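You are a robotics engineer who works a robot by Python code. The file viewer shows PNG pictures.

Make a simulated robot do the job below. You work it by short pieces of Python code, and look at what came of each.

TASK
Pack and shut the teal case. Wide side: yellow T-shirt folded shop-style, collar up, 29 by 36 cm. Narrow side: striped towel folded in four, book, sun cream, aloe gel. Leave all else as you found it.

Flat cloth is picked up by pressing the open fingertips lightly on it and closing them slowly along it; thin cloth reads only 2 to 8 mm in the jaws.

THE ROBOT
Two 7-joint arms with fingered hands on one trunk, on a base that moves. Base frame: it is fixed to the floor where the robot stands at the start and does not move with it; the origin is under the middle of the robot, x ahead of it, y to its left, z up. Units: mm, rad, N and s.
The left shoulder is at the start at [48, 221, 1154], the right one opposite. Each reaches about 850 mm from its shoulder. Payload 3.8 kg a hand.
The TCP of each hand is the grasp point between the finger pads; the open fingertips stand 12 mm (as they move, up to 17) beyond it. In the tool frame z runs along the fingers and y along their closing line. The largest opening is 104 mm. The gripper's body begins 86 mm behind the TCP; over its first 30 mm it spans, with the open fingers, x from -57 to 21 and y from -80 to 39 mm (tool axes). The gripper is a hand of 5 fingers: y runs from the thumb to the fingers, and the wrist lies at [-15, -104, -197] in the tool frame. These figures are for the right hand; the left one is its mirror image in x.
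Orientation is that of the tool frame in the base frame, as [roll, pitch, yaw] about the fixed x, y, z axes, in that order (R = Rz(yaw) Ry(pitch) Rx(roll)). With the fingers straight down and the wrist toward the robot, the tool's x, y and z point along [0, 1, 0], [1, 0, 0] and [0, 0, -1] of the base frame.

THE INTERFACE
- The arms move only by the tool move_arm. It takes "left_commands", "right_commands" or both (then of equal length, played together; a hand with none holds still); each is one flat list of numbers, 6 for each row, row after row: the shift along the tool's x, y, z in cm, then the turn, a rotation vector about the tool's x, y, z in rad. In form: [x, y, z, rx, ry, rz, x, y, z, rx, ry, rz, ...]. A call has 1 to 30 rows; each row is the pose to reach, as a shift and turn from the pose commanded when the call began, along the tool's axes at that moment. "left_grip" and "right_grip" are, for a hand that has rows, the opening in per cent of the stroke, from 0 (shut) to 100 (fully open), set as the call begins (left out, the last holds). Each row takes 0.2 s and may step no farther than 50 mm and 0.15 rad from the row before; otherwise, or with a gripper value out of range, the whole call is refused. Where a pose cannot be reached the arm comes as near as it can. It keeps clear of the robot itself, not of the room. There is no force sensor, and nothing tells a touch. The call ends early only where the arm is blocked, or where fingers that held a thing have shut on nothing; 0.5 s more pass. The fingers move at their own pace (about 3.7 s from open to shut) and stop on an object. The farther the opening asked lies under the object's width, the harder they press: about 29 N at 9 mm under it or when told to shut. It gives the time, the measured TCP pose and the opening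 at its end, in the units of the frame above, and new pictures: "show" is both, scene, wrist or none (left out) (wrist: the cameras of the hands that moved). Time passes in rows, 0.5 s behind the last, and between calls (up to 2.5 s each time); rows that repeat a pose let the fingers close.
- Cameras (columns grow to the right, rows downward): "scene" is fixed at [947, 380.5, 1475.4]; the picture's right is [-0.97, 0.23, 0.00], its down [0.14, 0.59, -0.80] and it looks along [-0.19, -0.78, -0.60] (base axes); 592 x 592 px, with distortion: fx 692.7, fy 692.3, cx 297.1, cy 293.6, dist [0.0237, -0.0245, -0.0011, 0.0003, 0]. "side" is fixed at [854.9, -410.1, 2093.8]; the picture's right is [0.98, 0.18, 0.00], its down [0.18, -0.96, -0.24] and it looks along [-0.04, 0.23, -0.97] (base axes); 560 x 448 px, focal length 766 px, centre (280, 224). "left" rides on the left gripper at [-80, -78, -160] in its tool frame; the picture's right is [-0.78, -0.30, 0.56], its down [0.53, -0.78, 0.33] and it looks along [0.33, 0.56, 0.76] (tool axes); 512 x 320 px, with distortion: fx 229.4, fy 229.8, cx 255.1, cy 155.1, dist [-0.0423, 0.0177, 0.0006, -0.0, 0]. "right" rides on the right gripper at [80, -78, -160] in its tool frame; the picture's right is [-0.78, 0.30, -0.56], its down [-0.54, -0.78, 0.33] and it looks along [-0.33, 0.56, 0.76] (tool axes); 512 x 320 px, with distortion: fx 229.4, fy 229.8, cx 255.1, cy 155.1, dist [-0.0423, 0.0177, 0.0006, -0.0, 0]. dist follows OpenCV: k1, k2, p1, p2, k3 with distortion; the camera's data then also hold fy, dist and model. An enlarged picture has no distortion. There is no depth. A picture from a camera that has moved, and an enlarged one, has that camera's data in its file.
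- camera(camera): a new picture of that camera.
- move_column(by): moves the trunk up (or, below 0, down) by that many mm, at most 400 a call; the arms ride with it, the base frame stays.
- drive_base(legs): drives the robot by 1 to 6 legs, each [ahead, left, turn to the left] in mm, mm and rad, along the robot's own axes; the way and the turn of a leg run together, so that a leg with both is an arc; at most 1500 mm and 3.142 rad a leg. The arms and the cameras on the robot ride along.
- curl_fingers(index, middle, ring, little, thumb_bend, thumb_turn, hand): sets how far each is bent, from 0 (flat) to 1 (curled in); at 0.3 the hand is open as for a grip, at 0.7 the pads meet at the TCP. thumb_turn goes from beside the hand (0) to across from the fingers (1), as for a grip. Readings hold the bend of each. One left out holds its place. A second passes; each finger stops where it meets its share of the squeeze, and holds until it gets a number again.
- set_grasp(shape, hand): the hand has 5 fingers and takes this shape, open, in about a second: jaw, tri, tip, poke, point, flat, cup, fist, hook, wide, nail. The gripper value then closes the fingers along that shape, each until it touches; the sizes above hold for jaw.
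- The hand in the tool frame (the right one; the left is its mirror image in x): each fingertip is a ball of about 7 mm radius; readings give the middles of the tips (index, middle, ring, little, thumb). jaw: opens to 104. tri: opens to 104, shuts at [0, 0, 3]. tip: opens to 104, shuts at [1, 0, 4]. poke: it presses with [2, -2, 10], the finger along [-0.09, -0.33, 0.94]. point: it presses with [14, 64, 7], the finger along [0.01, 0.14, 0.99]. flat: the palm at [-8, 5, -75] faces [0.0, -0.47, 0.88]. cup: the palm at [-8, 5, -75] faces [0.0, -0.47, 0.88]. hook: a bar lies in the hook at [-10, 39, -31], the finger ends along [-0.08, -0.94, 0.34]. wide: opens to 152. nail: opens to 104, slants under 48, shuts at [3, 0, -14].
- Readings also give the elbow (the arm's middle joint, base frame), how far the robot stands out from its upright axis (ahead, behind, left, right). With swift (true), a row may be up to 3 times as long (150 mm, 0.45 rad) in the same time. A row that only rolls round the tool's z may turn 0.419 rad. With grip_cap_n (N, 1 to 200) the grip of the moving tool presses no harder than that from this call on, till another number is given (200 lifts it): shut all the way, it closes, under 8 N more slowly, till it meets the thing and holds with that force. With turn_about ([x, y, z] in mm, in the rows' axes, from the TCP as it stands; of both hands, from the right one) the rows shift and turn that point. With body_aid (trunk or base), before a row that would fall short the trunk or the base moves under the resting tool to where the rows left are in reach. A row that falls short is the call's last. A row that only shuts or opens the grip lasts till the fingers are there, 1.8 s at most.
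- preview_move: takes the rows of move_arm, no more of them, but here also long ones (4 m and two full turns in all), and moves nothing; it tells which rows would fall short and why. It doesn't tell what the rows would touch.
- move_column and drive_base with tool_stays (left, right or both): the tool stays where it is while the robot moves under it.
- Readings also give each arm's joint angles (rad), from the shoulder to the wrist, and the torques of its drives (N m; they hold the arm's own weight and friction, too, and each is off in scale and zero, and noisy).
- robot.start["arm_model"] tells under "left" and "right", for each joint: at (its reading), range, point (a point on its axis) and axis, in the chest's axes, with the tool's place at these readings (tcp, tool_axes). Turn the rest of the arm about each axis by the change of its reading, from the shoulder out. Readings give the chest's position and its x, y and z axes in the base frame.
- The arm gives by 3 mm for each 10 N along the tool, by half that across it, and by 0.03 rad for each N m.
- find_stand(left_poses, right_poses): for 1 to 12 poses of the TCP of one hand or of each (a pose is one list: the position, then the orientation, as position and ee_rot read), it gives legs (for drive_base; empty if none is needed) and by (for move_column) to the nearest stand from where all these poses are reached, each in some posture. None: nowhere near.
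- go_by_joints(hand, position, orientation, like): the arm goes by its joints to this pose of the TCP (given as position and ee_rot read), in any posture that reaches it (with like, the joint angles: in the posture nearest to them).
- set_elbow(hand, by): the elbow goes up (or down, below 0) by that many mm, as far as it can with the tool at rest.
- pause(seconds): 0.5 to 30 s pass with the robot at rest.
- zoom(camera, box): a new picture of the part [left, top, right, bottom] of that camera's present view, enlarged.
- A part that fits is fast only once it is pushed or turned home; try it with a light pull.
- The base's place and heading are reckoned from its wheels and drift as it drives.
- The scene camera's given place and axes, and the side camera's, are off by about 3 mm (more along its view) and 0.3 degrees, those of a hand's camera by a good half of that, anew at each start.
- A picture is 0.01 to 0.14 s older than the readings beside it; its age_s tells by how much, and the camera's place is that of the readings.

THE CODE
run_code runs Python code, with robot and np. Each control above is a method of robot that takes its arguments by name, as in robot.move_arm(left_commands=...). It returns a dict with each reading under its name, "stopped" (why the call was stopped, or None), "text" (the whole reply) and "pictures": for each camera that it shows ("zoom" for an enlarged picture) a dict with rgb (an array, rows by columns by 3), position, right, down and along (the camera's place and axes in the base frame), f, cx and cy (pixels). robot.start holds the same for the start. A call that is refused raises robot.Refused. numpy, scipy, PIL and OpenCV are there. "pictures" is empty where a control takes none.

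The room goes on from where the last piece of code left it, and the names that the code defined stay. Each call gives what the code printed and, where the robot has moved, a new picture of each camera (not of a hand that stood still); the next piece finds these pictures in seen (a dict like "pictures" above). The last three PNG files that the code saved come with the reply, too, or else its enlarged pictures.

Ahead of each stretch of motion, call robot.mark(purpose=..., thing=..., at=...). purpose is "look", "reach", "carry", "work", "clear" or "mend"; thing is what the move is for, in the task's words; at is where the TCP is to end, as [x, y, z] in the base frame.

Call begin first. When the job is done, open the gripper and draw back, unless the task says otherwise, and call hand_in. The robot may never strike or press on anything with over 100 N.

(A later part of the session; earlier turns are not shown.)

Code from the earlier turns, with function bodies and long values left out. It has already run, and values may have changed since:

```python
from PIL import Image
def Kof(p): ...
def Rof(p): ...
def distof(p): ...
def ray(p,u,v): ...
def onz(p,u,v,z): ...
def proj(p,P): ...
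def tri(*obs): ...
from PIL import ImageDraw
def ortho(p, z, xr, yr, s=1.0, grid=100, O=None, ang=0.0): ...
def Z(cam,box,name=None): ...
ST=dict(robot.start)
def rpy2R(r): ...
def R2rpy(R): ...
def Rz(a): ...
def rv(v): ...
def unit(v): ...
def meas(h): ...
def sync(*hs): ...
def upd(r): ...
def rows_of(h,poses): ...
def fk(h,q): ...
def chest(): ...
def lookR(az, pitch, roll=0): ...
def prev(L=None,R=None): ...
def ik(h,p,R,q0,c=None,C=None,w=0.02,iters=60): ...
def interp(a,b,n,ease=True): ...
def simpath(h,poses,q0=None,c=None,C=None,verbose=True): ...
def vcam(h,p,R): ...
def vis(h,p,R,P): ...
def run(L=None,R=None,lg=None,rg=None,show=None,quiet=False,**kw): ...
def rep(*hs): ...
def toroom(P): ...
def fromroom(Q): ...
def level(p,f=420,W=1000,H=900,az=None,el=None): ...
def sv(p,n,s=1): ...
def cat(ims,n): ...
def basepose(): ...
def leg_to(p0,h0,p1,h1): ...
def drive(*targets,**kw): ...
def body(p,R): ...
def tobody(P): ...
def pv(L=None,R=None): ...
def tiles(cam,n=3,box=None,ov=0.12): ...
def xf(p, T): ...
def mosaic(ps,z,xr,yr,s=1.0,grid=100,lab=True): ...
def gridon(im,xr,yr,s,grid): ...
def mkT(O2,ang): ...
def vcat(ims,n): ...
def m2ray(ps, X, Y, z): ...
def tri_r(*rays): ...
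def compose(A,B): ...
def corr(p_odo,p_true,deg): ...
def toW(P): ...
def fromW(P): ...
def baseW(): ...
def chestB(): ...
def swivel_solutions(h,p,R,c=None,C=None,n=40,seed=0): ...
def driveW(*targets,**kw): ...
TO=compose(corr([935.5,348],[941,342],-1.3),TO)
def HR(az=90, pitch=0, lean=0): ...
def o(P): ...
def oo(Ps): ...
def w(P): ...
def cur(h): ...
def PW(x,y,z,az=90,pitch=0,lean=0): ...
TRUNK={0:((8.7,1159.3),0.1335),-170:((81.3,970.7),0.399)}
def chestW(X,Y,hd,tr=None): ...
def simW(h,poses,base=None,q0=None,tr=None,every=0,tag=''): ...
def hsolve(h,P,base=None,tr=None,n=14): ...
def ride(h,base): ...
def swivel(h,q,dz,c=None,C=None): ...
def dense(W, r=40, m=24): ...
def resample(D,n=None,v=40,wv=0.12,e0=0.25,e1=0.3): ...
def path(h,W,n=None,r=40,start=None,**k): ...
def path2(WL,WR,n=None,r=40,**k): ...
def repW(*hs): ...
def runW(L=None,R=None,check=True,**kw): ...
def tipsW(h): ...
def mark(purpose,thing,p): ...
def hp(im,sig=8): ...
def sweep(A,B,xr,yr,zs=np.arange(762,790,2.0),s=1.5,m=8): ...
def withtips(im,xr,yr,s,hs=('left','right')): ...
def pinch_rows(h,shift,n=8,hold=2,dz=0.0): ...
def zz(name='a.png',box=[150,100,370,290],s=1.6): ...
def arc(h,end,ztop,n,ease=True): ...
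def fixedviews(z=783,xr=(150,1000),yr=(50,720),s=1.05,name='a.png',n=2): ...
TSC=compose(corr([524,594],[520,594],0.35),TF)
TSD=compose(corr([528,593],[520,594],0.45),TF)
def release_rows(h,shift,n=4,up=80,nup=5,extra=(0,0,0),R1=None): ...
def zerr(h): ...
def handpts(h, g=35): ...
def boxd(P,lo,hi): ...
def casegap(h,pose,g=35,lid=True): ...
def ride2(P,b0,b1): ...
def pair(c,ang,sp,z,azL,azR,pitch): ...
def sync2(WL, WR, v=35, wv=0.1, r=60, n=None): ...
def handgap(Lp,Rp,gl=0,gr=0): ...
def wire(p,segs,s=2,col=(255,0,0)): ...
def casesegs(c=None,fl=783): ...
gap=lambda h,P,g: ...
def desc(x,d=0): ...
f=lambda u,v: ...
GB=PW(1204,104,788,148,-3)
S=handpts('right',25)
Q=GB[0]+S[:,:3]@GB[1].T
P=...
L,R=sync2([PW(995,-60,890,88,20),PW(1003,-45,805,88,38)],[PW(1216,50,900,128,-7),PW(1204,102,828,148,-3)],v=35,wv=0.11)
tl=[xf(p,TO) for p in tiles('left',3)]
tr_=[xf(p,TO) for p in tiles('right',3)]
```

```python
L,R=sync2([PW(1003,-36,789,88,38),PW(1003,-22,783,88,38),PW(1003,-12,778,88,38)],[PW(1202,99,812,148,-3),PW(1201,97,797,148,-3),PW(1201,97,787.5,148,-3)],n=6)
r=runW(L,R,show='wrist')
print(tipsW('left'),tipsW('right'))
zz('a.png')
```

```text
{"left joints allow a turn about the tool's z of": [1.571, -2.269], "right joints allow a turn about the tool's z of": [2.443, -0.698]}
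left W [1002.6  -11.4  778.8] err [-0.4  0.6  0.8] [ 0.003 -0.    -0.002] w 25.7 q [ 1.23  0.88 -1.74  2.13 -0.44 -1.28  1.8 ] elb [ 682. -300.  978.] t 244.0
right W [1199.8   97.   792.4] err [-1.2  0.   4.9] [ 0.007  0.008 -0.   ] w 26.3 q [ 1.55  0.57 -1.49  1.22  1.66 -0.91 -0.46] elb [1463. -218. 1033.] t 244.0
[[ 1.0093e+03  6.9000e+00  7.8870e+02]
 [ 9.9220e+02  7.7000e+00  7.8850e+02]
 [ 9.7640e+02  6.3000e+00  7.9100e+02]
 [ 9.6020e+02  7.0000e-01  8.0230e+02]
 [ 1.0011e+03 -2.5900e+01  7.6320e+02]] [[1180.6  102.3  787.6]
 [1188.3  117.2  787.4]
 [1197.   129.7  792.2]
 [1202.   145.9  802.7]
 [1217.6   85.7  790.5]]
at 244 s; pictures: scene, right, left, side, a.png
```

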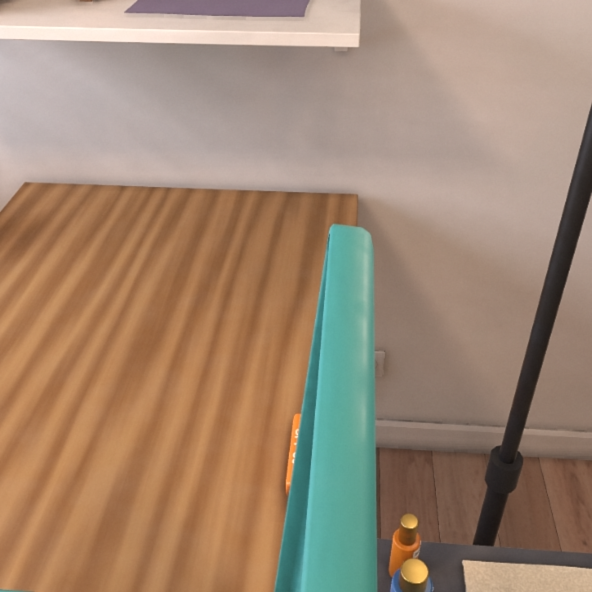

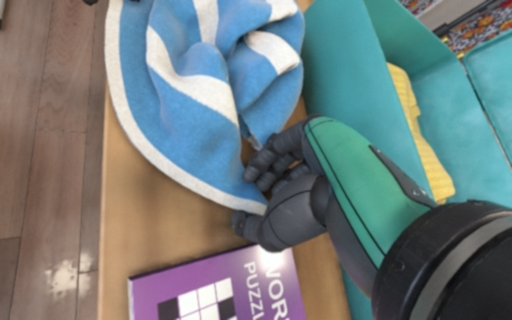

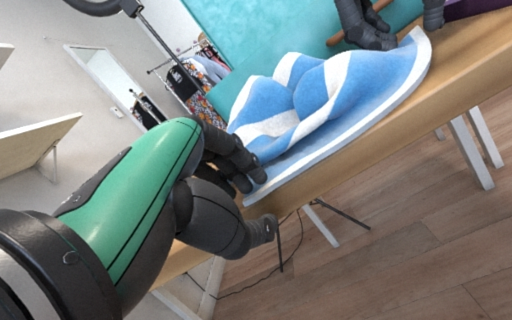

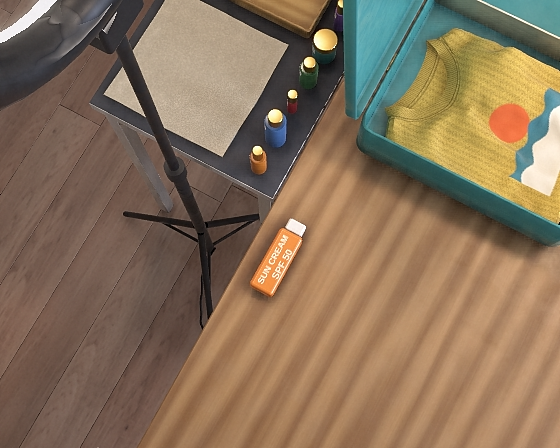

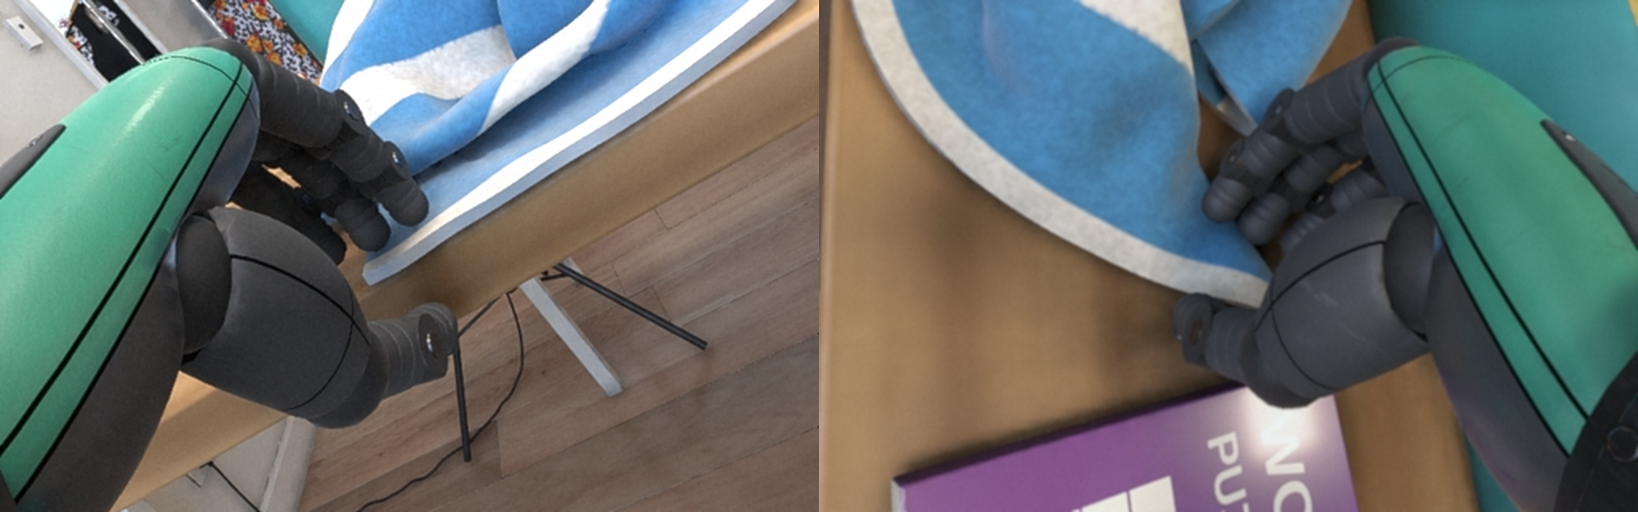

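```python
L=[PW(1003,-12-5*min(1,i/6),777+6*min(1,i/6),88,38) for i in range(1,9)]
R=[PW(1201,97,787.5,148,-3)]*8
r=runW(L,R,lg=0,rg=0,check=False)
print(tipsW('left'),tipsW('right'))
zz('a.png')
mark('carry','striped towel',(1100,20,1330))
L,R=sync2([PW(1002,-20,815,89,38),PW(1000,-15,860,92,37)],[PW(1201,95,820,147,-1),PW(1206,85,865,140,5)],n=5)
r=runW(L,R,show='wrist')
zz('b.png',[100,60,420,320],1.6)
```

```text
{"left joints allow a turn about the tool's z of": [1.571, -2.094], "right joints allow a turn about the tool's z of": [2.443, -0.698]}
left W [1003.   -16.9  783.6] err [-0.   0.1  0.6] [ 0.003 -0.    -0.002] w 5.5 q [ 1.23  0.89 -1.74  2.15 -0.44 -1.29  1.78] elb [ 679. -302.  979.] t 247.5
right W [1200.7   96.9  793.3] err [-0.3 -0.1  5.8] [ 0.005  0.005 -0.002] w 0.0 q [ 1.56  0.57 -1.49  1.21  1.66 -0.91 -0.46] elb [1463. -217. 1034.] t 247.5
[[1009.7   -4.7  788.4]
 [ 992.4   -5.2  788.8]
 [ 975.4   -9.8  787.6]
 [ 960.5  -15.7  799.1]
 [1002.9  -19.1  780.9]] [[1191.2   94.   788.2]
 [1205.3  108.3  789.8]
 [1215.7  119.7  793. ]
 [1222.6  133.8  806.2]
 [1207.    93.7  789.7]]
{"left joints allow a turn about the tool's z of": [1.571, -1.745], "right joints allow a turn about the tool's z of": [2.967, -1.222]}
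left W [999.9 -14.6 859.1] err [-0.1  0.4 -0.9] [-0.     0.005 -0.005] w 0.3 q [ 1.35  0.91 -1.63  2.3  -0.2  -1.42  1.65] elb [ 675. -292. 1006.] t 249.8
right W [1206.1   84.3  865.7] err [ 0.1 -0.7  0.7] [-0.003 -0.004  0.005] w 0.0 q [ 1.62  0.75 -1.45  1.5   1.57 -0.85 -0.18] elb [1508. -242. 1057.] t 249.8
at 250 s; pictures: scene, right, left, side, a.png, b.png
```

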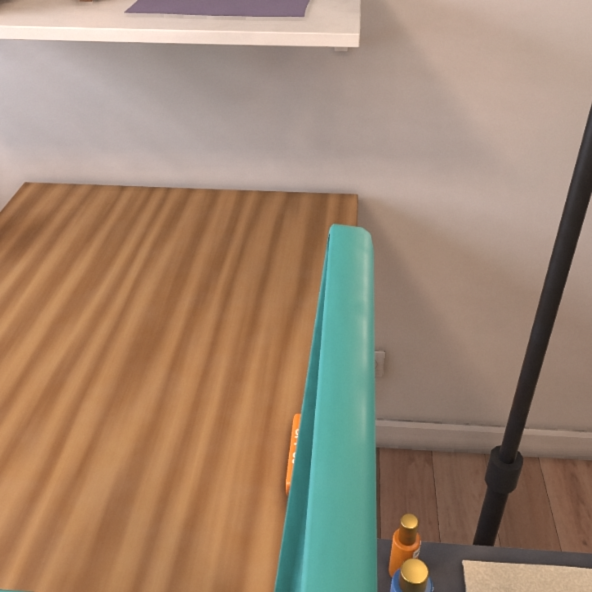

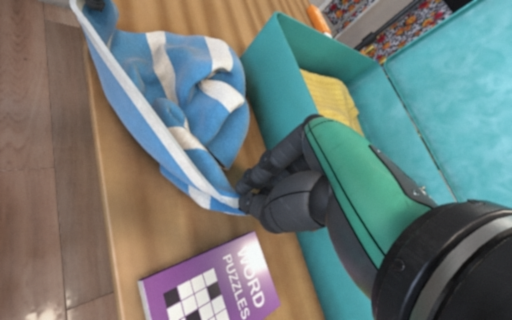

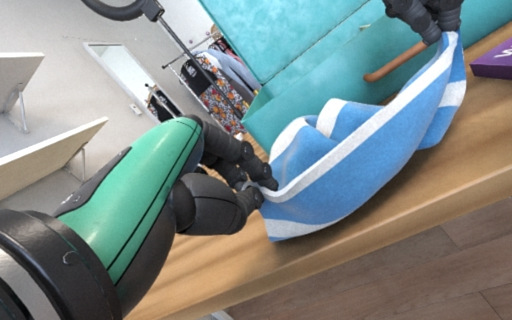

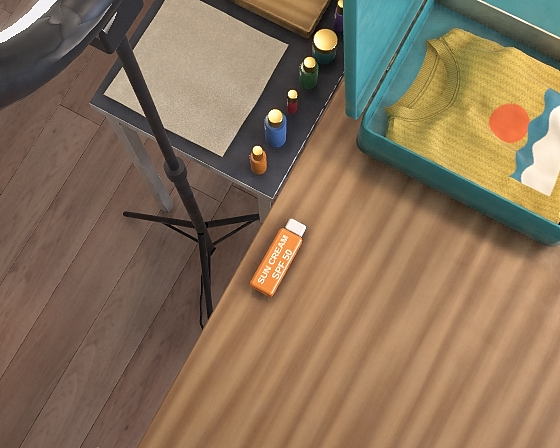

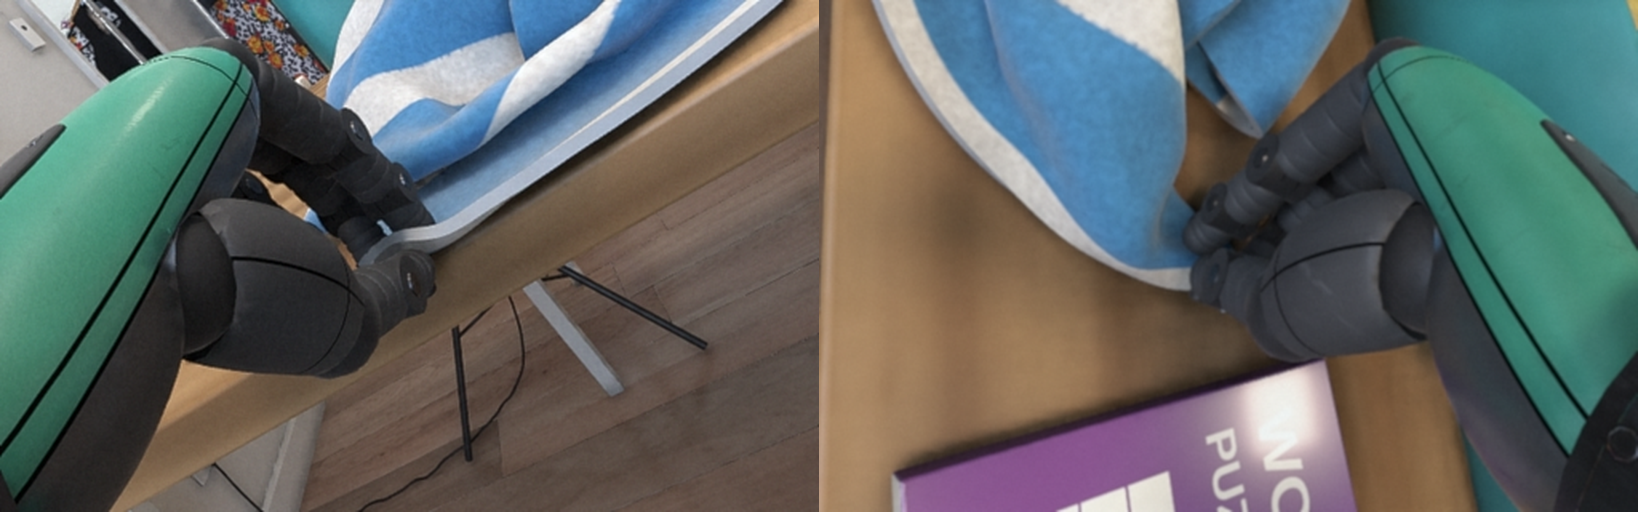

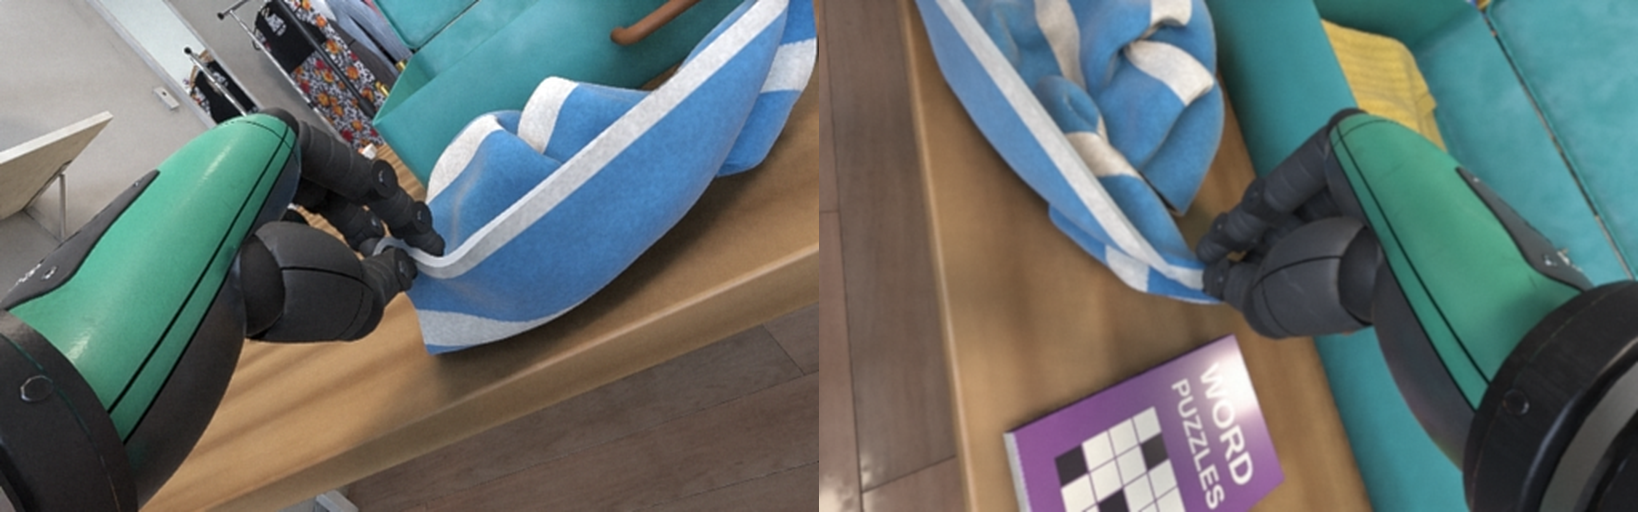

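```python
K=[(PW(985,15,960,93,35),PW(1214,78,962,122,16)),(PW(955,45,1100,89,32),PW(1199,62,1100,104,26)),(PW(935,55,1220,86,30),PW(1181,57,1220,97,30)),(PW(925,55,1330,85,30),PW(1171,55,1330,95,30))]
L,R=sync2([k[0] for k in K],[k[1] for k in K],v=30,wv=0.1)
print(len(L),[round(np.linalg.norm(a[0]-b[0])) for a,b in zip(L,R)],[round(handgap(a,b)) for a,b in zip(L,R)])
sl=simW('left',L,every=6); sr=simW('right',R,every=6)
r=runW(L,R,show='wrist')
```

```text
19 [230, 232, 234, 236, 238, 240, 241, 242, 243, 245, 246, 246, 246, 246, 246, 246, 246, 246, 246] [140, 126, 114, 102, 90, 80, 71, 64, 59, 55, 52, 49, 47, 45, 44, 43, 43, 42, 42]
 left 5 tcp [978.  24. 997.] q [ 1.62  0.97 -1.37  2.29  0.33 -1.4   1.39] err 0.0 elb [ 664. -288. 1067.] wr [ 971. -173. 1102.]
 left 11 tcp [ 945.   51. 1154.] q [ 1.9   0.96 -1.16  2.02  0.87 -1.34  0.98] err 0.0 elb [ 666. -288. 1126.] wr [ 921. -139. 1270.]
 left 17 tcp [ 926.   55. 1315.] q [ 2.19  0.75 -1.05  1.55  1.1  -1.47  0.64] err 0.0 elb [ 710. -268. 1197.] wr [ 895. -132. 1433.]
 left 18 tcp [ 925.   55. 1330.] q [ 2.22  0.72 -1.05  1.5   1.11 -1.48  0.61] err 0.0 elb [ 717. -266. 1205.] wr [ 894. -132. 1449.]
 right 5 tcp [1212.   74.  999.] q [ 1.79  0.92 -1.41  1.88  1.09 -0.89  0.66] err 0.0 elb [1547. -275. 1098.] wr [1298.  -66. 1151.]
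 right 11 tcp [1191.   59. 1154.] q [ 2.03  0.77 -1.31  1.9   0.94 -1.28  1.01] err 0.0 elb [1514. -254. 1157.] wr [1238. -121. 1278.]
 right 17 tcp [1172.   55. 1315.] q [ 2.31  0.48 -1.22  1.47  1.07 -1.47  0.86] err 0.0 elb [1443. -246. 1237.] wr [1204. -132. 1433.]
 right 18 tcp [1171.   55. 1330.] q [ 2.34  0.45 -1.21  1.41  1.08 -1.48  0.83] err 0.0 elb [1435. -247. 1245.] wr [1202. -132. 1449.]
{"left joints allow a turn about the tool's z of": [1.571, -1.745], "right joints allow a turn about the tool's z of": [1.396, -1.571]}
left W [ 925.9   54.5 1329.7] err [ 0.9 -0.5 -0.3] [ 0.005 -0.     0.003] w 0.0 q [ 2.22  0.71 -1.04  1.5   1.1  -1.48  0.62] elb [ 717. -266. 1205.] t 254.4
right W [1170.1   54.5 1330.4] err [-0.9 -0.5  0.4] [-0.004 -0.002  0.006] w 0.0 q [ 2.33  0.45 -1.2   1.4   1.08 -1.48  0.81] elb [1433. -245. 1244.] t 254.4
at 255 s; pictures: scene, right, left, side
```

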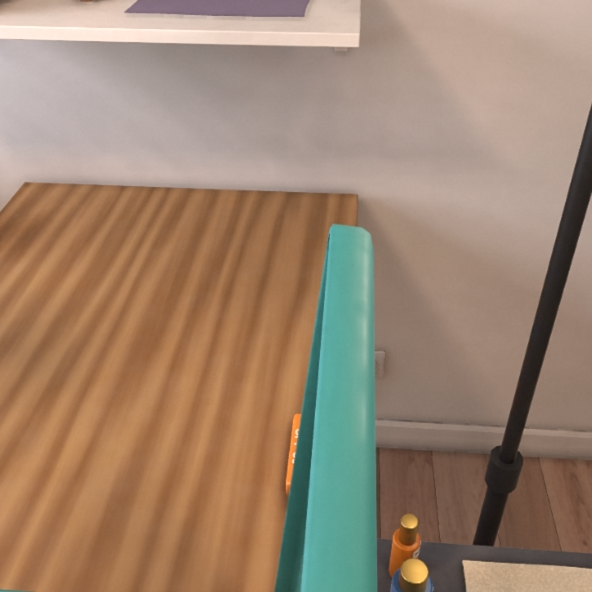

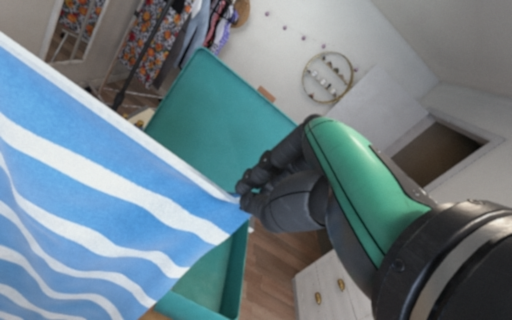

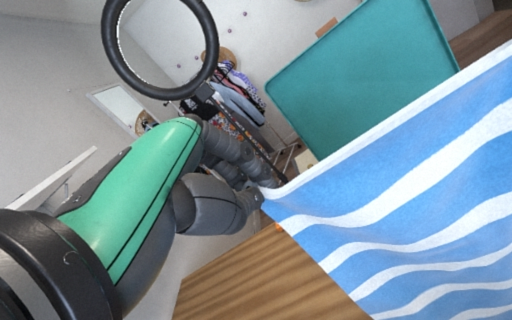

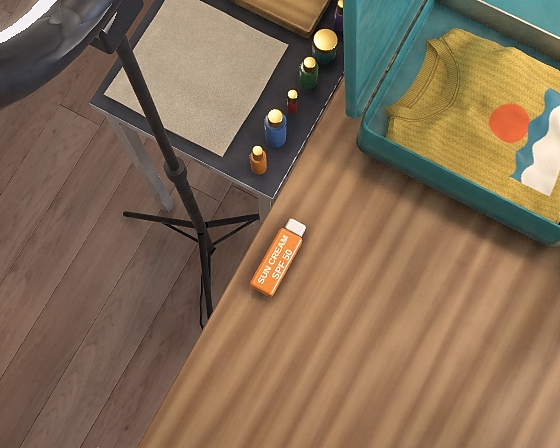

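```python
def vmosaic(ps,Y,xr,zr,s=1.0,grid=50):
    T=(np.array([[1,0,0],[0,0,1],[0,-1,0.]]),np.zeros(3))   # W -> (X,z,-Y)
    return mosaic([xf(p,T) for p in ps],-Y,xr,zr,s,grid)
tl=[xf(p,TO) for p in tiles('left',2)]; tr_=[xf(p,TO) for p in tiles('right',2)]
cat([vmosaic(ps,58,(850,1250),(700,1360),1.3) for ps in(tl,tr_)],'a.png')
```

```text
at 260 s; pictures: a.png
```

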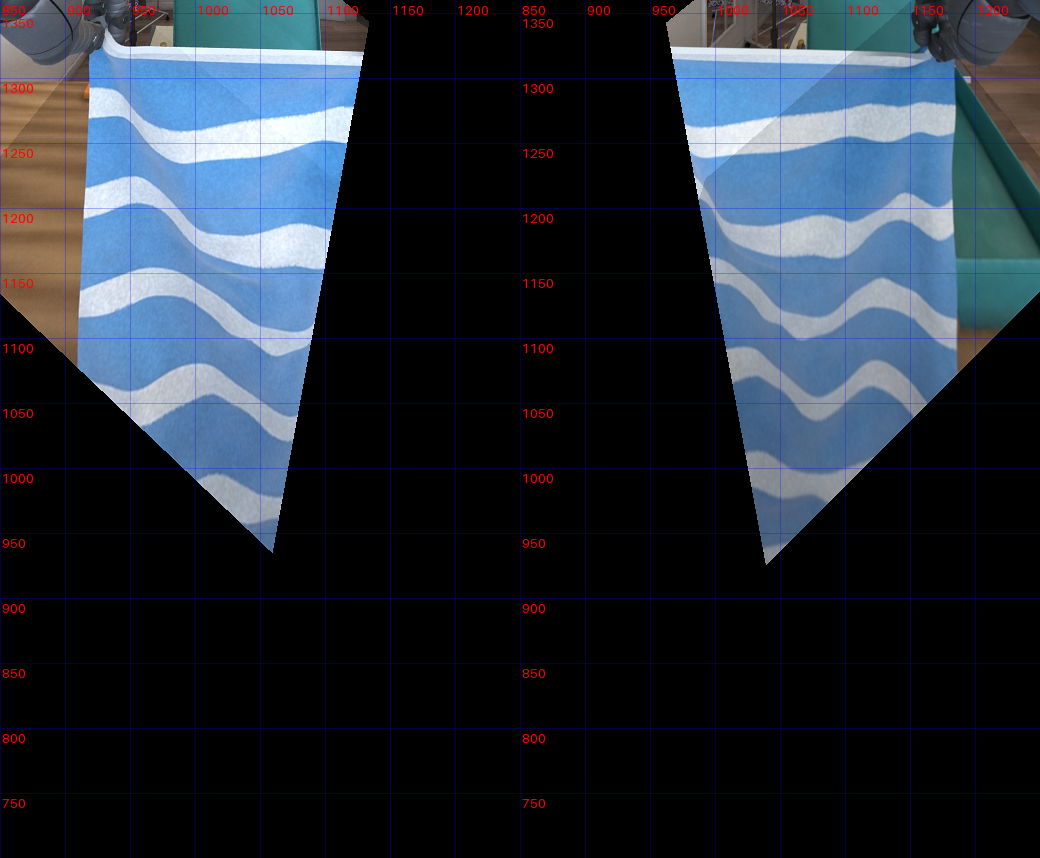

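```python
def chain(h,Ps,base,q0,start,tag='',every=0):
    out=[];q=q0;s=start
    for P in Ps:
        pp=path(h,[P],start=s); o_=simW(h,pp,base=base,q0=q,tag=tag,every=every); q=o_[-1][0]; s=P
    return q
b,hd=baseW(); b0=(b[0],b[1],hd)
for Bn in((880,-250,105),(900,-255,115)):
    print('=====',Bn)
    sL=ride('left',Bn); sR=ride('right',Bn); print(sL[0].round(),sR[0].round())
    chain('left',[PW(592,200,1300,85,25),PW(592,520,1020,85,12),PW(592,210,800,85,25),PW(560,225,900,130,5),PW(578,225,790,160,-3),PW(710,225,930,160,5),PW(845,225,800,160,15)],Bn,ST['left_joint angles'],sL)
    chain('right',[PW(838,200,1300,95,25),PW(838,520,1020,95,12),PW(838,210,800,95,25),PW(700,400,900,140,5),PW(578,435,790,174,-3),PW(710,435,930,174,5),PW(845,435,800,174,15)],Bn,ST['right_joint angles'],sR)
print(handgap(PW(578,225,790,160,-3),PW(578,435,790,174,-3)))
```

```text
===== (880, -250, 105)
[ 546.  280. 1330.] [ 783.  344. 1330.]
 left 3 tcp [ 592.  200. 1300.] q [ 2.15  0.86 -0.91  1.75  1.4  -1.54  0.56] err 0.0 elb [ 400. -114. 1183.] wr [ 562.   24. 1435.]
 left 13 tcp [ 592.  520. 1020.] q [ 1.87  0.05 -1.27  0.36  1.36 -0.92 -0.06] err 17.9 elb [ 585.   44. 1126.] wr [ 568.  368. 1181.]
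 left 12 tcp [592. 210. 800.] q [ 1.17  1.25 -1.45  2.23  0.05 -0.67  1.33] err 0.2 elb [ 364. -213. 1025.] wr [562.  34. 935.]
 left 9 tcp [560. 225. 900.] q [ 1.48  0.9  -1.25  2.09  0.71 -1.7   1.47] err 0.3 elb [ 393. -105. 1038.] wr [ 627.  122. 1087.]
 left 5 tcp [578. 225. 790.] q [ 1.31  0.66 -1.3   1.81  0.66 -1.88  1.95] err 0.3 elb [438. -64. 985.] wr [661. 179. 992.]
 left 6 tcp [710. 225. 930.] q [ 2.02  0.27 -1.73  1.75  1.27 -1.98  2.33] err 0.2 elb [ 528.   20. 1154.] wr [ 819.  169. 1117.]
 left 5 tcp [845. 225. 800.] q [ 1.77 -0.32 -1.95  1.26  1.16 -1.97  2.52] err 0.0 elb [ 693.   50. 1076.] wr [983. 159. 964.]
 right 4 tcp [ 838.  200. 1300.] q [ 2.47  0.53 -1.17  1.82  1.23 -1.98  1.25] err 0.1 elb [1144.   97. 1269.] wr [ 869.   24. 1435.]
 right 13 tcp [ 838.  520. 1020.] q [ 1.91  0.47 -1.48  1.13  0.96 -1.19  0.92] err 0.3 elb [1107.  164. 1129.] wr [ 866.  378. 1191.]
 right 12 tcp [838. 210. 800.] q [ 1.51  0.67 -1.9   2.32  0.06 -1.77  1.92] err 0.0 elb [1169.  143. 1015.] wr [868.  34. 935.]
 right 9 tcp [700. 400. 900.] q [ 1.85  0.4  -1.68  1.27  1.42 -0.81  0.36] err 0.1 elb [1086.  167. 1105.] wr [ 803.  334. 1087.]
 right 6 tcp [578. 435. 790.] q [ 1.55 -0.3  -1.36  0.13  1.77 -1.04 -0.96] err 102.8 elb [ 897.  101. 1035.] wr [714. 366. 967.]
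 right 6 tcp [710. 435. 930.] q [ 1.81 -0.11 -1.2   0.06  1.85 -1.28 -1.11] err 90.0 elb [ 943.  136. 1110.] wr [ 829.  445. 1118.]
 right 5 tcp [845. 435. 800.] q [ 1.55  0.16 -1.13  0.06  2.09 -1.3  -1.56] err 35.1 elb [1019.  157. 1035.] wr [994. 476. 957.]
===== (900, -255, 115)
[ 479.  209. 1330.] [ 702.  313. 1330.]
 left 4 tcp [ 592.  200. 1300.] q [ 2.13  0.67 -0.94  1.6   1.4  -1.43  0.46] err 0.0 elb [ 429. -152. 1190.] wr [ 562.   24. 1435.]
 left 13 tcp [ 592.  520. 1020.] q [ 1.85 -0.04 -1.49  0.46  1.59 -0.84 -0.04] err 85.0 elb [ 586.   -5. 1114.] wr [ 577.  322. 1145.]
 left 12 tcp [592. 210. 800.] q [ 1.5   1.01 -1.75  2.06  0.13 -0.58  1.34] err 67.8 elb [ 388. -227. 1036.] wr [562.  34. 935.]
 left 9 tcp [560. 225. 900.] q [ 1.78  0.69 -1.58  1.9   0.84 -1.5   1.5 ] err 0.3 elb [ 419. -133. 1089.] wr [ 627.  122. 1087.]
 left 5 tcp [578. 225. 790.] q [ 1.59  0.45 -1.61  1.6   0.84 -1.68  1.96] err 0.2 elb [ 465.  -82. 1036.] wr [661. 179. 992.]
 left 6 tcp [710. 225. 930.] q [ 1.92  0.09 -1.63  1.58  1.11 -1.98  2.15] err 0.3 elb [ 550.  -20. 1128.] wr [ 819.  169. 1117.]
 left 5 tcp [845. 225. 800.] q [ 1.63 -0.37 -1.82  1.22  0.88 -1.98  2.33] err 14.8 elb [ 682.    4. 1044.] wr [966. 152. 967.]
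 right 5 tcp [ 838.  200. 1300.] q [ 2.65  0.67 -1.37  1.86  1.33 -1.98  1.31] err 0.0 elb [1149.  108. 1284.] wr [ 869.   24. 1435.]
 right 13 tcp [ 838.  520. 1020.] q [ 2.05  0.72 -1.69  1.3   1.04 -1.19  1.04] err 0.3 elb [1128.  183. 1150.] wr [ 866.  379. 1191.]
 right 12 tcp [838. 210. 800.] q [ 1.67  0.75 -2.06  2.38  0.16 -1.83  2.11] err 0.0 elb [1138.  185. 1050.] wr [868.  34. 935.]
 right 9 tcp [700. 400. 900.] q [ 2.    0.61 -1.89  1.42  1.44 -0.73  0.51] err 0.1 elb [1095.  190. 1136.] wr [ 803.  334. 1087.]
 right 6 tcp [578. 435. 790.] q [ 1.58 -0.17 -1.43  0.06  1.89 -1.04 -0.98] err 73.3 elb [ 883.  121. 1039.] wr [705. 390. 974.]
 right 6 tcp [710. 435. 930.] q [ 1.82  0.05 -1.31  0.06  1.96 -1.31 -1.1 ] err 60.2 elb [ 935.  161. 1109.] wr [ 819.  469. 1121.]
 right 5 tcp [845. 435. 800.] q [ 1.54  0.33 -1.31  0.06  2.32 -1.34 -1.57] err 56.8 elb [1015.  183. 1028.] wr [992. 502. 951.]
13.774240457347531
at 260 s; pictures: none, as the robot has not moved
```

```python
print(TRUNK)
def wristW(h,P): 
    t=np.array([-15,-104,-197.]); 
    if h=='left': t[0]*=-1
    return P[0]+P[1]@t
def margin(h,P,base,sx,sz):
    X,Y,hd=base; f=np.array([np.cos(np.radians(hd)),np.sin(np.radians(hd)),0]); l=np.array([-f[1],f[0],0]); sg=1 if h=='left' else -1
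    S=np.array([X,Y,sz])+f*sx+l*221*sg; d=wristW(h,P)-S; D=np.linalg.norm(d); inw=-sg*(d@l); ah=d@f
    m=[612-D,D-290,435-inw]
    if inw>20: m.append(ah-170-0.1*inw)
    return min(m)
def keyposes(H,al,s,skew=0,Lf=260):
    u=np.array([np.cos(np.radians(al)),np.sin(np.radians(al))]); v=np.array([u[1],-u[0]]); H=np.array(H,float); o=[]
    for h,sg,toe in(('left',-1,-5),('right',1,5)):
        o+=[(h,PW(*(H+sg*123*v+(Lf+50)*u),1020,al+toe,15)),(h,PW(*(H+sg*123*v+15*u),795,al+toe,22))]
    az=al+90*s-skew*s
    for h,toe in(('left',-7),('right',7)):
        far=(h=='right')==(s==1); t=Lf-25 if far else 25
        o+=[(h,PW(*(H-s*138*v+t*u),790,az+toe,0)),(h,PW(*(H+t*u),930,az+toe,5)),(h,PW(*(H+s*122*v+t*u),800,az+toe,14))]
    C=[H+a*145*v+b*Lf*u for a in(-1,1) for b in(0,1)]
    return o,np.array(C)
res=[]
for s in(1,-1):
  for al in(60,70,80,90,100,110,120):
    for HX in range(600,900,25):
      for HY in(40,70,100,130,160):
        o_,C=keyposes((HX,HY),al,s,8)
        if C[:,1].min()<20 or any(c[0]>920 and c[1]>170 for c in C): continue
        cg=min(gap(h,P,30) for h,P in o_)
        if cg<12: continue
        best=max((min(margin(h,P,(BX,BY,hd),76,1087) for h,P in o_),BX,BY,hd) for BX in(830,880,930) for BY in(-230,-280,-330) for hd in(80,90,100,110))
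        res.append((round(best[0]),s,al,HX,HY,best[1:],cg))
res.sort(reverse=True)
for x in res[:25]: print(x)
```

```text
{0: ((8.7, 1159.3), 0.1335), -170: ((81.3, 970.7), 0.399)}
(-26, 1, 70, 600, 130, (830, -280, 110), 21.2)
(-26, -1, 120, 775, 100, (830, -330, 100), 16.2)
(-30, 1, 90, 675, 130, (830, -280, 110), 18.6)
(-31, 1, 90, 650, 160, (830, -230, 110), 35.0)
(-31, 1, 80, 625, 70, (830, -330, 110), 26.0)
(-33, 1, 80, 625, 130, (830, -280, 110), 26.0)
(-33, 1, 70, 600, 160, (880, -230, 110), 21.2)
(-34, 1, 90, 675, 70, (830, -330, 110), 18.6)
(-34, 1, 90, 650, 70, (830, -330, 110), 35.0)
(-34, 1, 60, 600, 100, (930, -280, 110), 12.7)
(-34, -1, 120, 750, 160, (830, -280, 100), 16.9)
(-35, 1, 90, 675, 100, (880, -280, 110), 18.6)
(-35, 1, 90, 625, 100, (830, -280, 110), 99)
(-35, 1, 80, 600, 160, (830, -230, 110), 38.7)
(-35, 1, 70, 600, 70, (830, -330, 110), 21.2)
(-35, -1, 120, 750, 100, (830, -330, 100), 33.9)
(-37, 1, 90, 675, 160, (830, -230, 110), 18.6)
(-37, 1, 70, 600, 100, (830, -330, 110), 21.2)
(-38, 1, 100, 725, 70, (880, -330, 110), 16.3)
(-38, 1, 100, 675, 70, (830, -330, 110), 99)
(-39, 1, 100, 700, 100, (880, -280, 110), 33.2)
(-39, 1, 100, 650, 100, (830, -280, 110), 99)
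(-40, 1, 80, 625, 100, (880, -280, 110), 26.0)
(-40, 1, 80, 600, 70, (830, -330, 110), 38.7)
(-41, 1, 100, 700, 130, (880, -230, 110), 33.2)
at 260 s; pictures: none, as the robot has not moved
```

```python
def keyposes(H,al,s,skf,skn,lean=0,Lf=255):
    u=np.array([np.cos(np.radians(al)),np.sin(np.radians(al))]); v=np.array([u[1],-u[0]]); H=np.array(H,float); o=[]
    for h,sg,toe in(('left',-1,-5),('right',1,5)):
        o+=[(h,PW(*(H+sg*123*v+(Lf+50)*u),1020,al+toe,20)),(h,PW(*(H+sg*123*v+15*u),795,al+toe,18))]
    for h in('left','right'):
        far=(h=='right')==(s==1); t=Lf-30 if far else 30; az=al+90*s-s*(skf if far else skn); ln=-s*lean if far else 0
        o+=[(h,PW(*(H-s*138*v+t*u),790,az,0,ln)),(h,PW(*(H+t*u),930,az,5,ln)),(h,PW(*(H+s*122*v+t*u),800,az,10,ln))]
    C=[H+a*145*v+b*Lf*u for a in(-1,1) for b in(0,1)]
    return o,np.array(C)
res=[]
for skf,skn in((25,25),(20,25),(30,20)):
 for s in(1,-1):
  for al in(80,90,100,110):
    for HX in range(650,850,25):
      for HY in(50,100,150):
        o_,C=keyposes((HX,HY),al,s,skf,skn)
        if C[:,1].min()<20 or any(c[0]>920 and c[1]>170 for c in C): continue
        cg=min(gap(h,P,30) for h,P in o_)
        if cg<12: continue
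        best=max((min(margin(h,P,(BX,BY,hd),76,1087) for h,P in o_),BX,BY,hd) for BX in(830,880) for BY in(-220,-250,-280,-310,-340) for hd in(80,90,100,110))
        res.append((round(best[0]),s,al,HX,HY,best[1:],cg,skf,skn,round(handgap(o_[4][1],o_[7][1]))))
res.sort(reverse=True)
for x in res[:25]: print(x)
```

```text
(2, 1, 80, 650, 150, (830, -280, 110), 30.6, 30, 20, 30)
(0, 1, 80, 650, 150, (830, -280, 110), 27.8, 25, 25, 35)
(-4, 1, 80, 650, 150, (830, -280, 110), 25.6, 20, 25, 27)
(-8, 1, 80, 675, 100, (830, -340, 110), 15.8, 30, 20, 30)
(-8, 1, 80, 675, 100, (830, -340, 110), 14.1, 25, 25, 35)
(-8, 1, 80, 675, 100, (830, -340, 110), 12.8, 20, 25, 27)
(-8, 1, 80, 650, 100, (830, -340, 110), 30.6, 30, 20, 30)
(-8, 1, 80, 650, 100, (830, -340, 110), 27.8, 25, 25, 35)
(-9, 1, 90, 675, 150, (880, -250, 110), 34.1, 30, 20, 30)
(-12, 1, 90, 700, 100, (880, -310, 110), 18.1, 30, 20, 30)
(-12, 1, 90, 700, 100, (880, -310, 110), 16.8, 25, 25, 35)
(-12, 1, 90, 700, 100, (880, -310, 110), 15.9, 20, 25, 27)
(-12, 1, 90, 650, 100, (830, -310, 110), 99, 30, 20, 30)
(-12, 1, 90, 650, 100, (830, -310, 110), 99, 25, 25, 35)
(-12, 1, 90, 650, 100, (830, -310, 110), 99, 20, 25, 27)
(-12, 1, 80, 675, 150, (880, -280, 110), 15.8, 30, 20, 30)
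(-12, 1, 80, 675, 150, (830, -280, 110), 14.1, 25, 25, 35)
(-12, 1, 80, 675, 150, (830, -280, 110), 12.8, 20, 25, 27)
(-12, 1, 80, 650, 100, (830, -340, 110), 25.6, 20, 25, 27)
(-13, 1, 90, 675, 150, (880, -250, 110), 32.1, 25, 25, 35)
(-14, 1, 90, 700, 150, (880, -280, 110), 18.1, 30, 20, 30)
(-14, 1, 90, 675, 50, (880, -340, 110), 34.1, 30, 20, 30)
(-14, 1, 90, 675, 50, (880, -340, 110), 32.1, 25, 25, 35)
(-14, 1, 90, 675, 50, (880, -340, 110), 30.7, 20, 25, 27)
(-14, 1, 90, 650, 150, (830, -280, 110), 99, 30, 20, 30)
at 260 s; pictures: none, as the robot has not moved
```

```python
mark('carry','striped towel',(725,300,1330))
b,hd=baseW(); b0=(b[0],b[1],hd)
for Bn in((870,-460,92),(835,-290,95)): print(ride('left',Bn)[0].round(),ride('right',Bn)[0].round())
r=driveW((870,-460,92),(835,-290,95))
repW()
zc=xf(Z('scene',[0,0,300,592]),TSC); zs=xf(Z('side',[300,200,560,448]),TSD); cat([zc,zs],'a.png')
```

```text
[ 663.  132. 1330.] [ 909.  140. 1330.]
[ 598.  290. 1330.] [ 843.  312. 1330.]
legs [[87.849, 239.113, 0.035], [171.839, 24.559, 0.052]]
stopped None baseW [ 828. -286.] 95.2 t 264.2
left W [ 590.1  290.8 1329.4] err [0. 0. 0.] [0. 0. 0.] w 0.0 q [ 2.22  0.71 -1.04  1.5   1.11 -1.48  0.61] elb [ 411.  -48. 1204.] t 264.2
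right W [ 834.2  313.  1330. ] err [0. 0. 0.] [0. 0. 0.] w 0.0 q [ 2.33  0.45 -1.2   1.41  1.07 -1.49  0.82] elb [1123.   38. 1244.] t 264.2
at 266 s; pictures: scene, right, left, side, a.png
```

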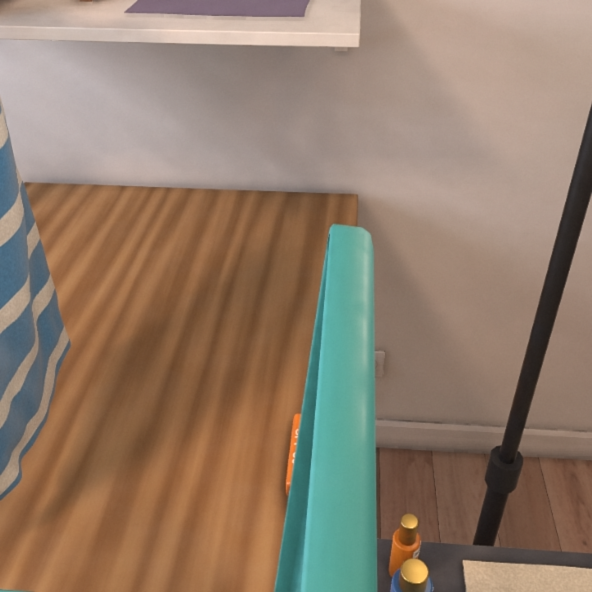

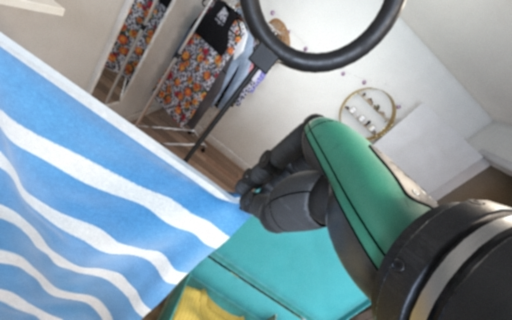

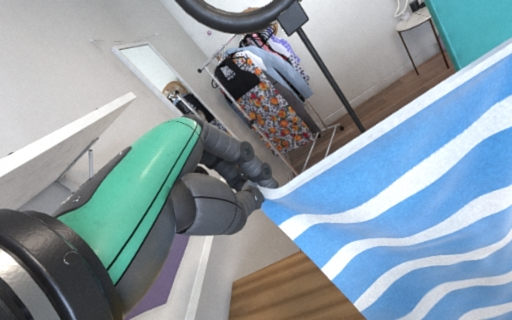

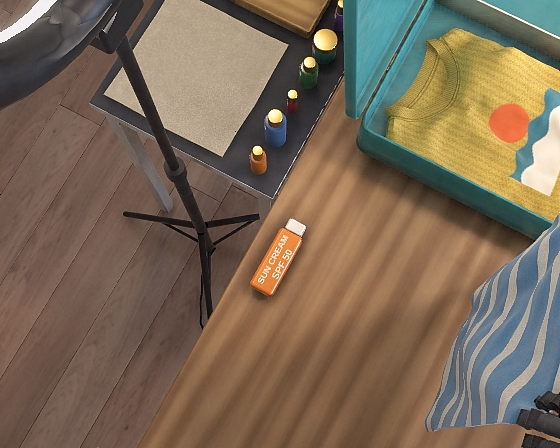

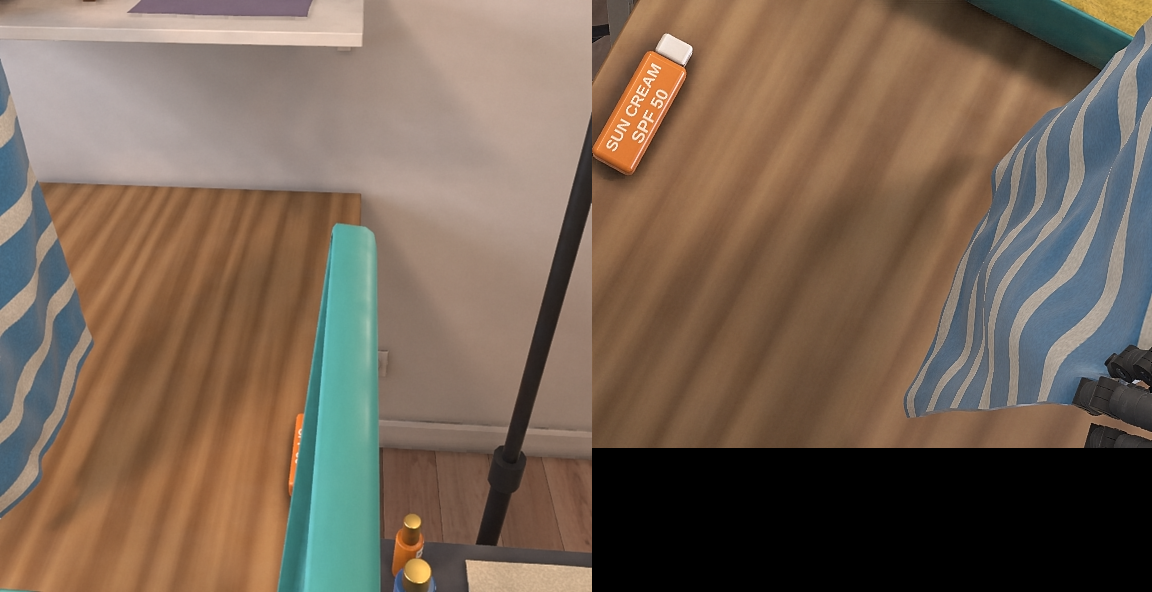

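```python
zc=xf(Z('scene',[0,280,120,400]),TSC); zs=xf(Z('side',[410,368,510,448]),TSD); zs2=xf(Z('side',[460,368,560,448]),TSD)
im=Image.fromarray(zs2['rgb']); d=ImageDraw.Draw(im)
for t in tipsW('left'):
    u,v=proj(zs2,t[None])[0]; d.ellipse([u-5,v-5,u+5,v+5],outline=(255,0,0))
cat([zc,zs,im],'a.png')
ps_=xf(robot.camera(camera='scene')['pictures']['scene'],TSC); pd_=xf(robot.camera(camera='side')['pictures']['side'],TSD)
print(tri((ps_,70,343),(pd_,427,429)))
```

```text
(array([561. , 296.2, 842.2]), [1.5, 1.5])
at 268 s; pictures: a.png
```

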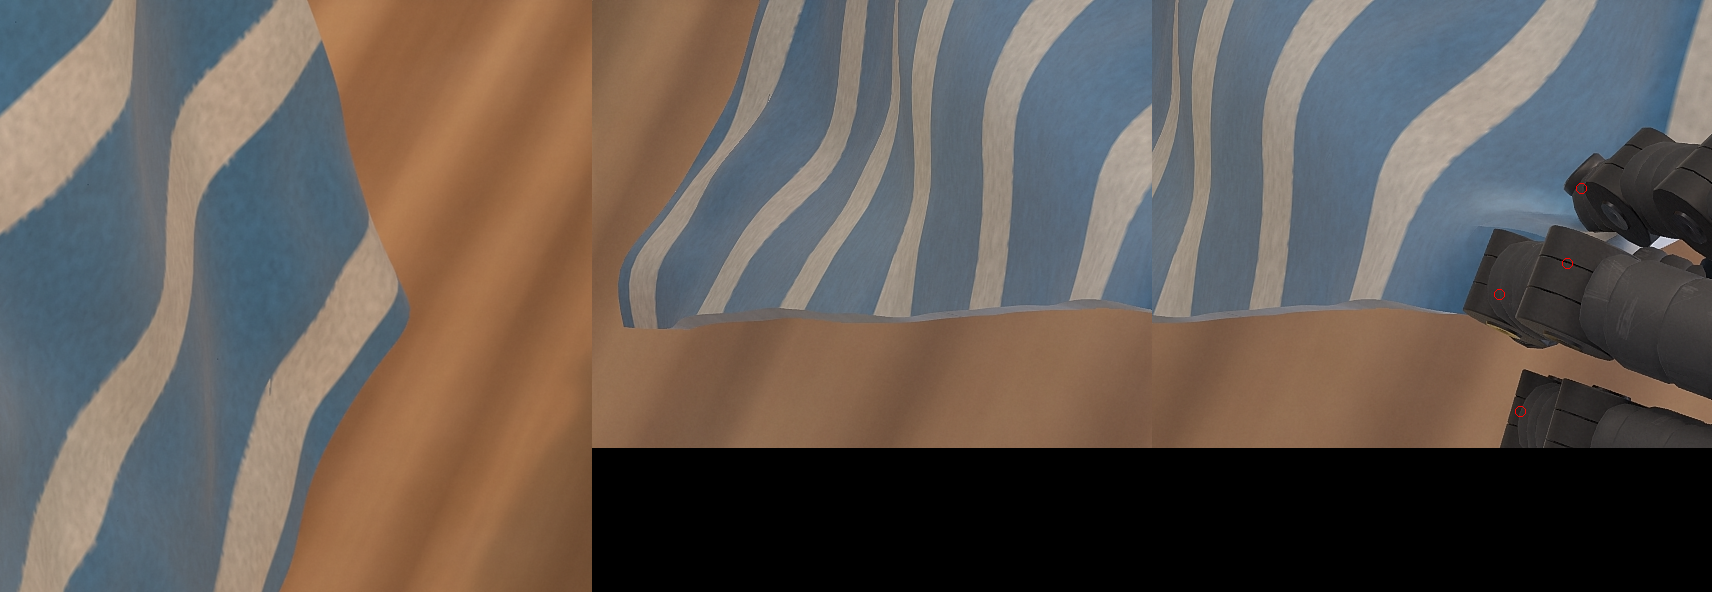

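```python
def two(Y,z,pt,xl=582,xr=828,toe=5,dy=0): return PW(xl,Y-dy,z,90-toe,pt),PW(xr,Y+dy,z,90+toe,pt)
K=[two(420,1322,40),two(482,1292,45),two(462,1256,43),two(380,1185,33),two(270,1092,18),two(165,1005,4)]
L,R=sync2([k[0] for k in K],[k[1] for k in K],v=24,wv=0.1)
print(len(L),[round(np.linalg.norm(a[0]-b[0])) for a,b in zip(L,R)],[round(handgap(a,b)) for a,b in zip(L,R)])
sl=simW('left',L,every=5); sr=simW('right',R,every=5)
print(pv(oo(L),oo(R)))
```

```text
29 [245, 245, 245, 246, 246, 246, 246, 246, 246, 246, 246, 246, 246, 246, 246, 246, 246, 246, 246, 246, 246, 246, 246, 246, 246, 246, 246, 246, 246] [41, 42, 42, 43, 44, 44, 45, 45, 45, 45, 45, 45, 44, 44, 43, 43, 42, 41, 40, 40, 39, 38, 37, 36, 35, 34, 33, 32, 31]
 left 4 tcp [ 582.  393. 1325.] q [ 2.12  0.6  -1.06  1.22  1.05 -1.13  0.43] err 0.0 elb [ 436.  -18. 1190.] wr [ 551.  192. 1416.]
 left 9 tcp [ 582.  478. 1280.] q [ 2.01  0.5  -1.09  1.02  0.95 -0.82  0.39] err 0.0 elb [ 461.    8. 1164.] wr [ 549.  267. 1347.]
 left 14 tcp [ 582.  398. 1199.] q [ 1.89  0.78 -1.1   1.52  0.95 -1.03  0.6 ] err 0.0 elb [ 396.  -34. 1128.] wr [ 550.  201. 1300.]
 left 19 tcp [ 582.  312. 1127.] q [ 1.82  0.98 -1.1   1.86  1.07 -1.21  0.7 ] err 0.0 elb [ 358.  -78. 1111.] wr [ 552.  139. 1266.]
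 left 24 tcp [ 582.  226. 1056.] q [ 1.76  1.16 -1.11  2.13  1.2  -1.33  0.78] err 0.0 elb [ 332. -123. 1100.] wr [ 555.   85. 1226.]
 left 28 tcp [ 582.  165. 1005.] q [ 1.71  1.29 -1.13  2.3   1.28 -1.37  0.84] err 0.1 elb [ 320. -157. 1095.] wr [ 557.   49. 1194.]
 right 4 tcp [ 828.  396. 1325.] q [ 2.28  0.36 -1.29  1.22  0.87 -1.28  0.86] err 0.2 elb [1095.   51. 1233.] wr [ 862.  195. 1416.]
 right 9 tcp [ 828.  478. 1280.] q [ 2.16  0.32 -1.37  1.08  0.7  -1.01  0.92] err 0.2 elb [1081.   70. 1201.] wr [ 862.  267. 1347.]
 right 14 tcp [ 828.  398. 1199.] q [ 2.1   0.51 -1.37  1.54  0.75 -1.28  1.08] err 0.2 elb [1135.   64. 1180.] wr [ 860.  201. 1300.]
 right 19 tcp [ 828.  312. 1127.] q [ 2.05  0.61 -1.36  1.84  0.89 -1.49  1.2 ] err 0.2 elb [1161.   58. 1166.] wr [ 858.  139. 1266.]
 right 24 tcp [ 828.  226. 1056.] q [ 1.99  0.65 -1.36  2.08  1.04 -1.64  1.35] err 0.2 elb [1174.   56. 1149.] wr [ 855.   85. 1226.]
 right 28 tcp [ 828.  165. 1005.] q [ 1.93  0.67 -1.36  2.23  1.13 -1.71  1.49] err 0.2 elb [1177.   58. 1134.] wr [ 853.   49. 1195.]
True
at 268 s; pictures: scene, side
```

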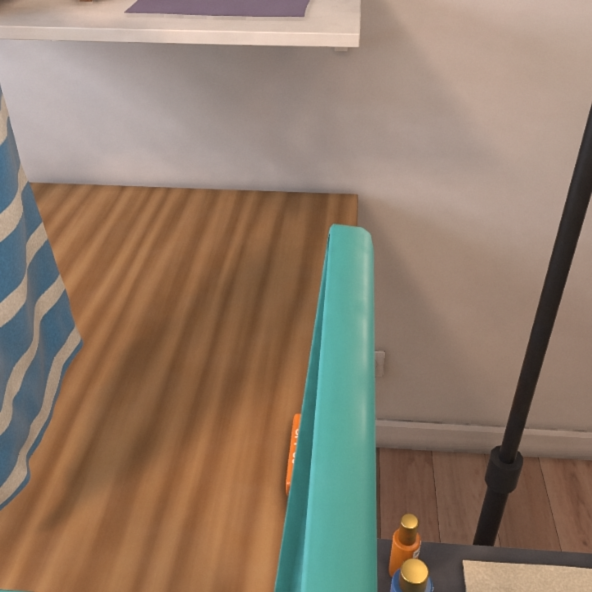

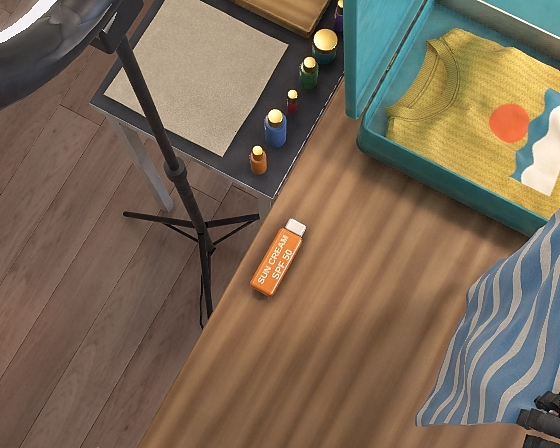

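```python
pr=xf(robot.camera(camera='right')['pictures']['right'],TO); pl=xf(robot.camera(camera='left')['pictures']['left'],TO)
print('holder',tri((pl,293,17),(pr,265,57)))
# nearest possible: side-camera rays of the ring's edge at ring heights
for z in(1350,1450,1550,1650): print(z,[onz(pd_,u,v,z).round() for u,v in((0,108),(60,75),(110,35))])
print('hand tops',max((p[0]+handpts('left',0)[:,:3]@p[1].T)[:,1].max() for p in L))
```

```text
holder (array([ 746.2,  857.1, 1387.5]), [1.3, 1.3])
1350 [array([ 607.,  913., 1350.]), array([ 667.,  878., 1350.]), array([ 732.,  856., 1350.])]
1450 [array([ 589.,  859., 1450.]), array([ 642.,  829., 1450.]), array([ 697.,  810., 1450.])]
1550 [array([ 572.,  805., 1550.]), array([ 616.,  780., 1550.]), array([ 663.,  764., 1550.])]
1650 [array([ 554.,  752., 1650.]), array([ 590.,  731., 1650.]), array([ 629.,  718., 1650.])]
hand tops 489.42498486464655
at 268 s; pictures: none, as the robot has not moved
```

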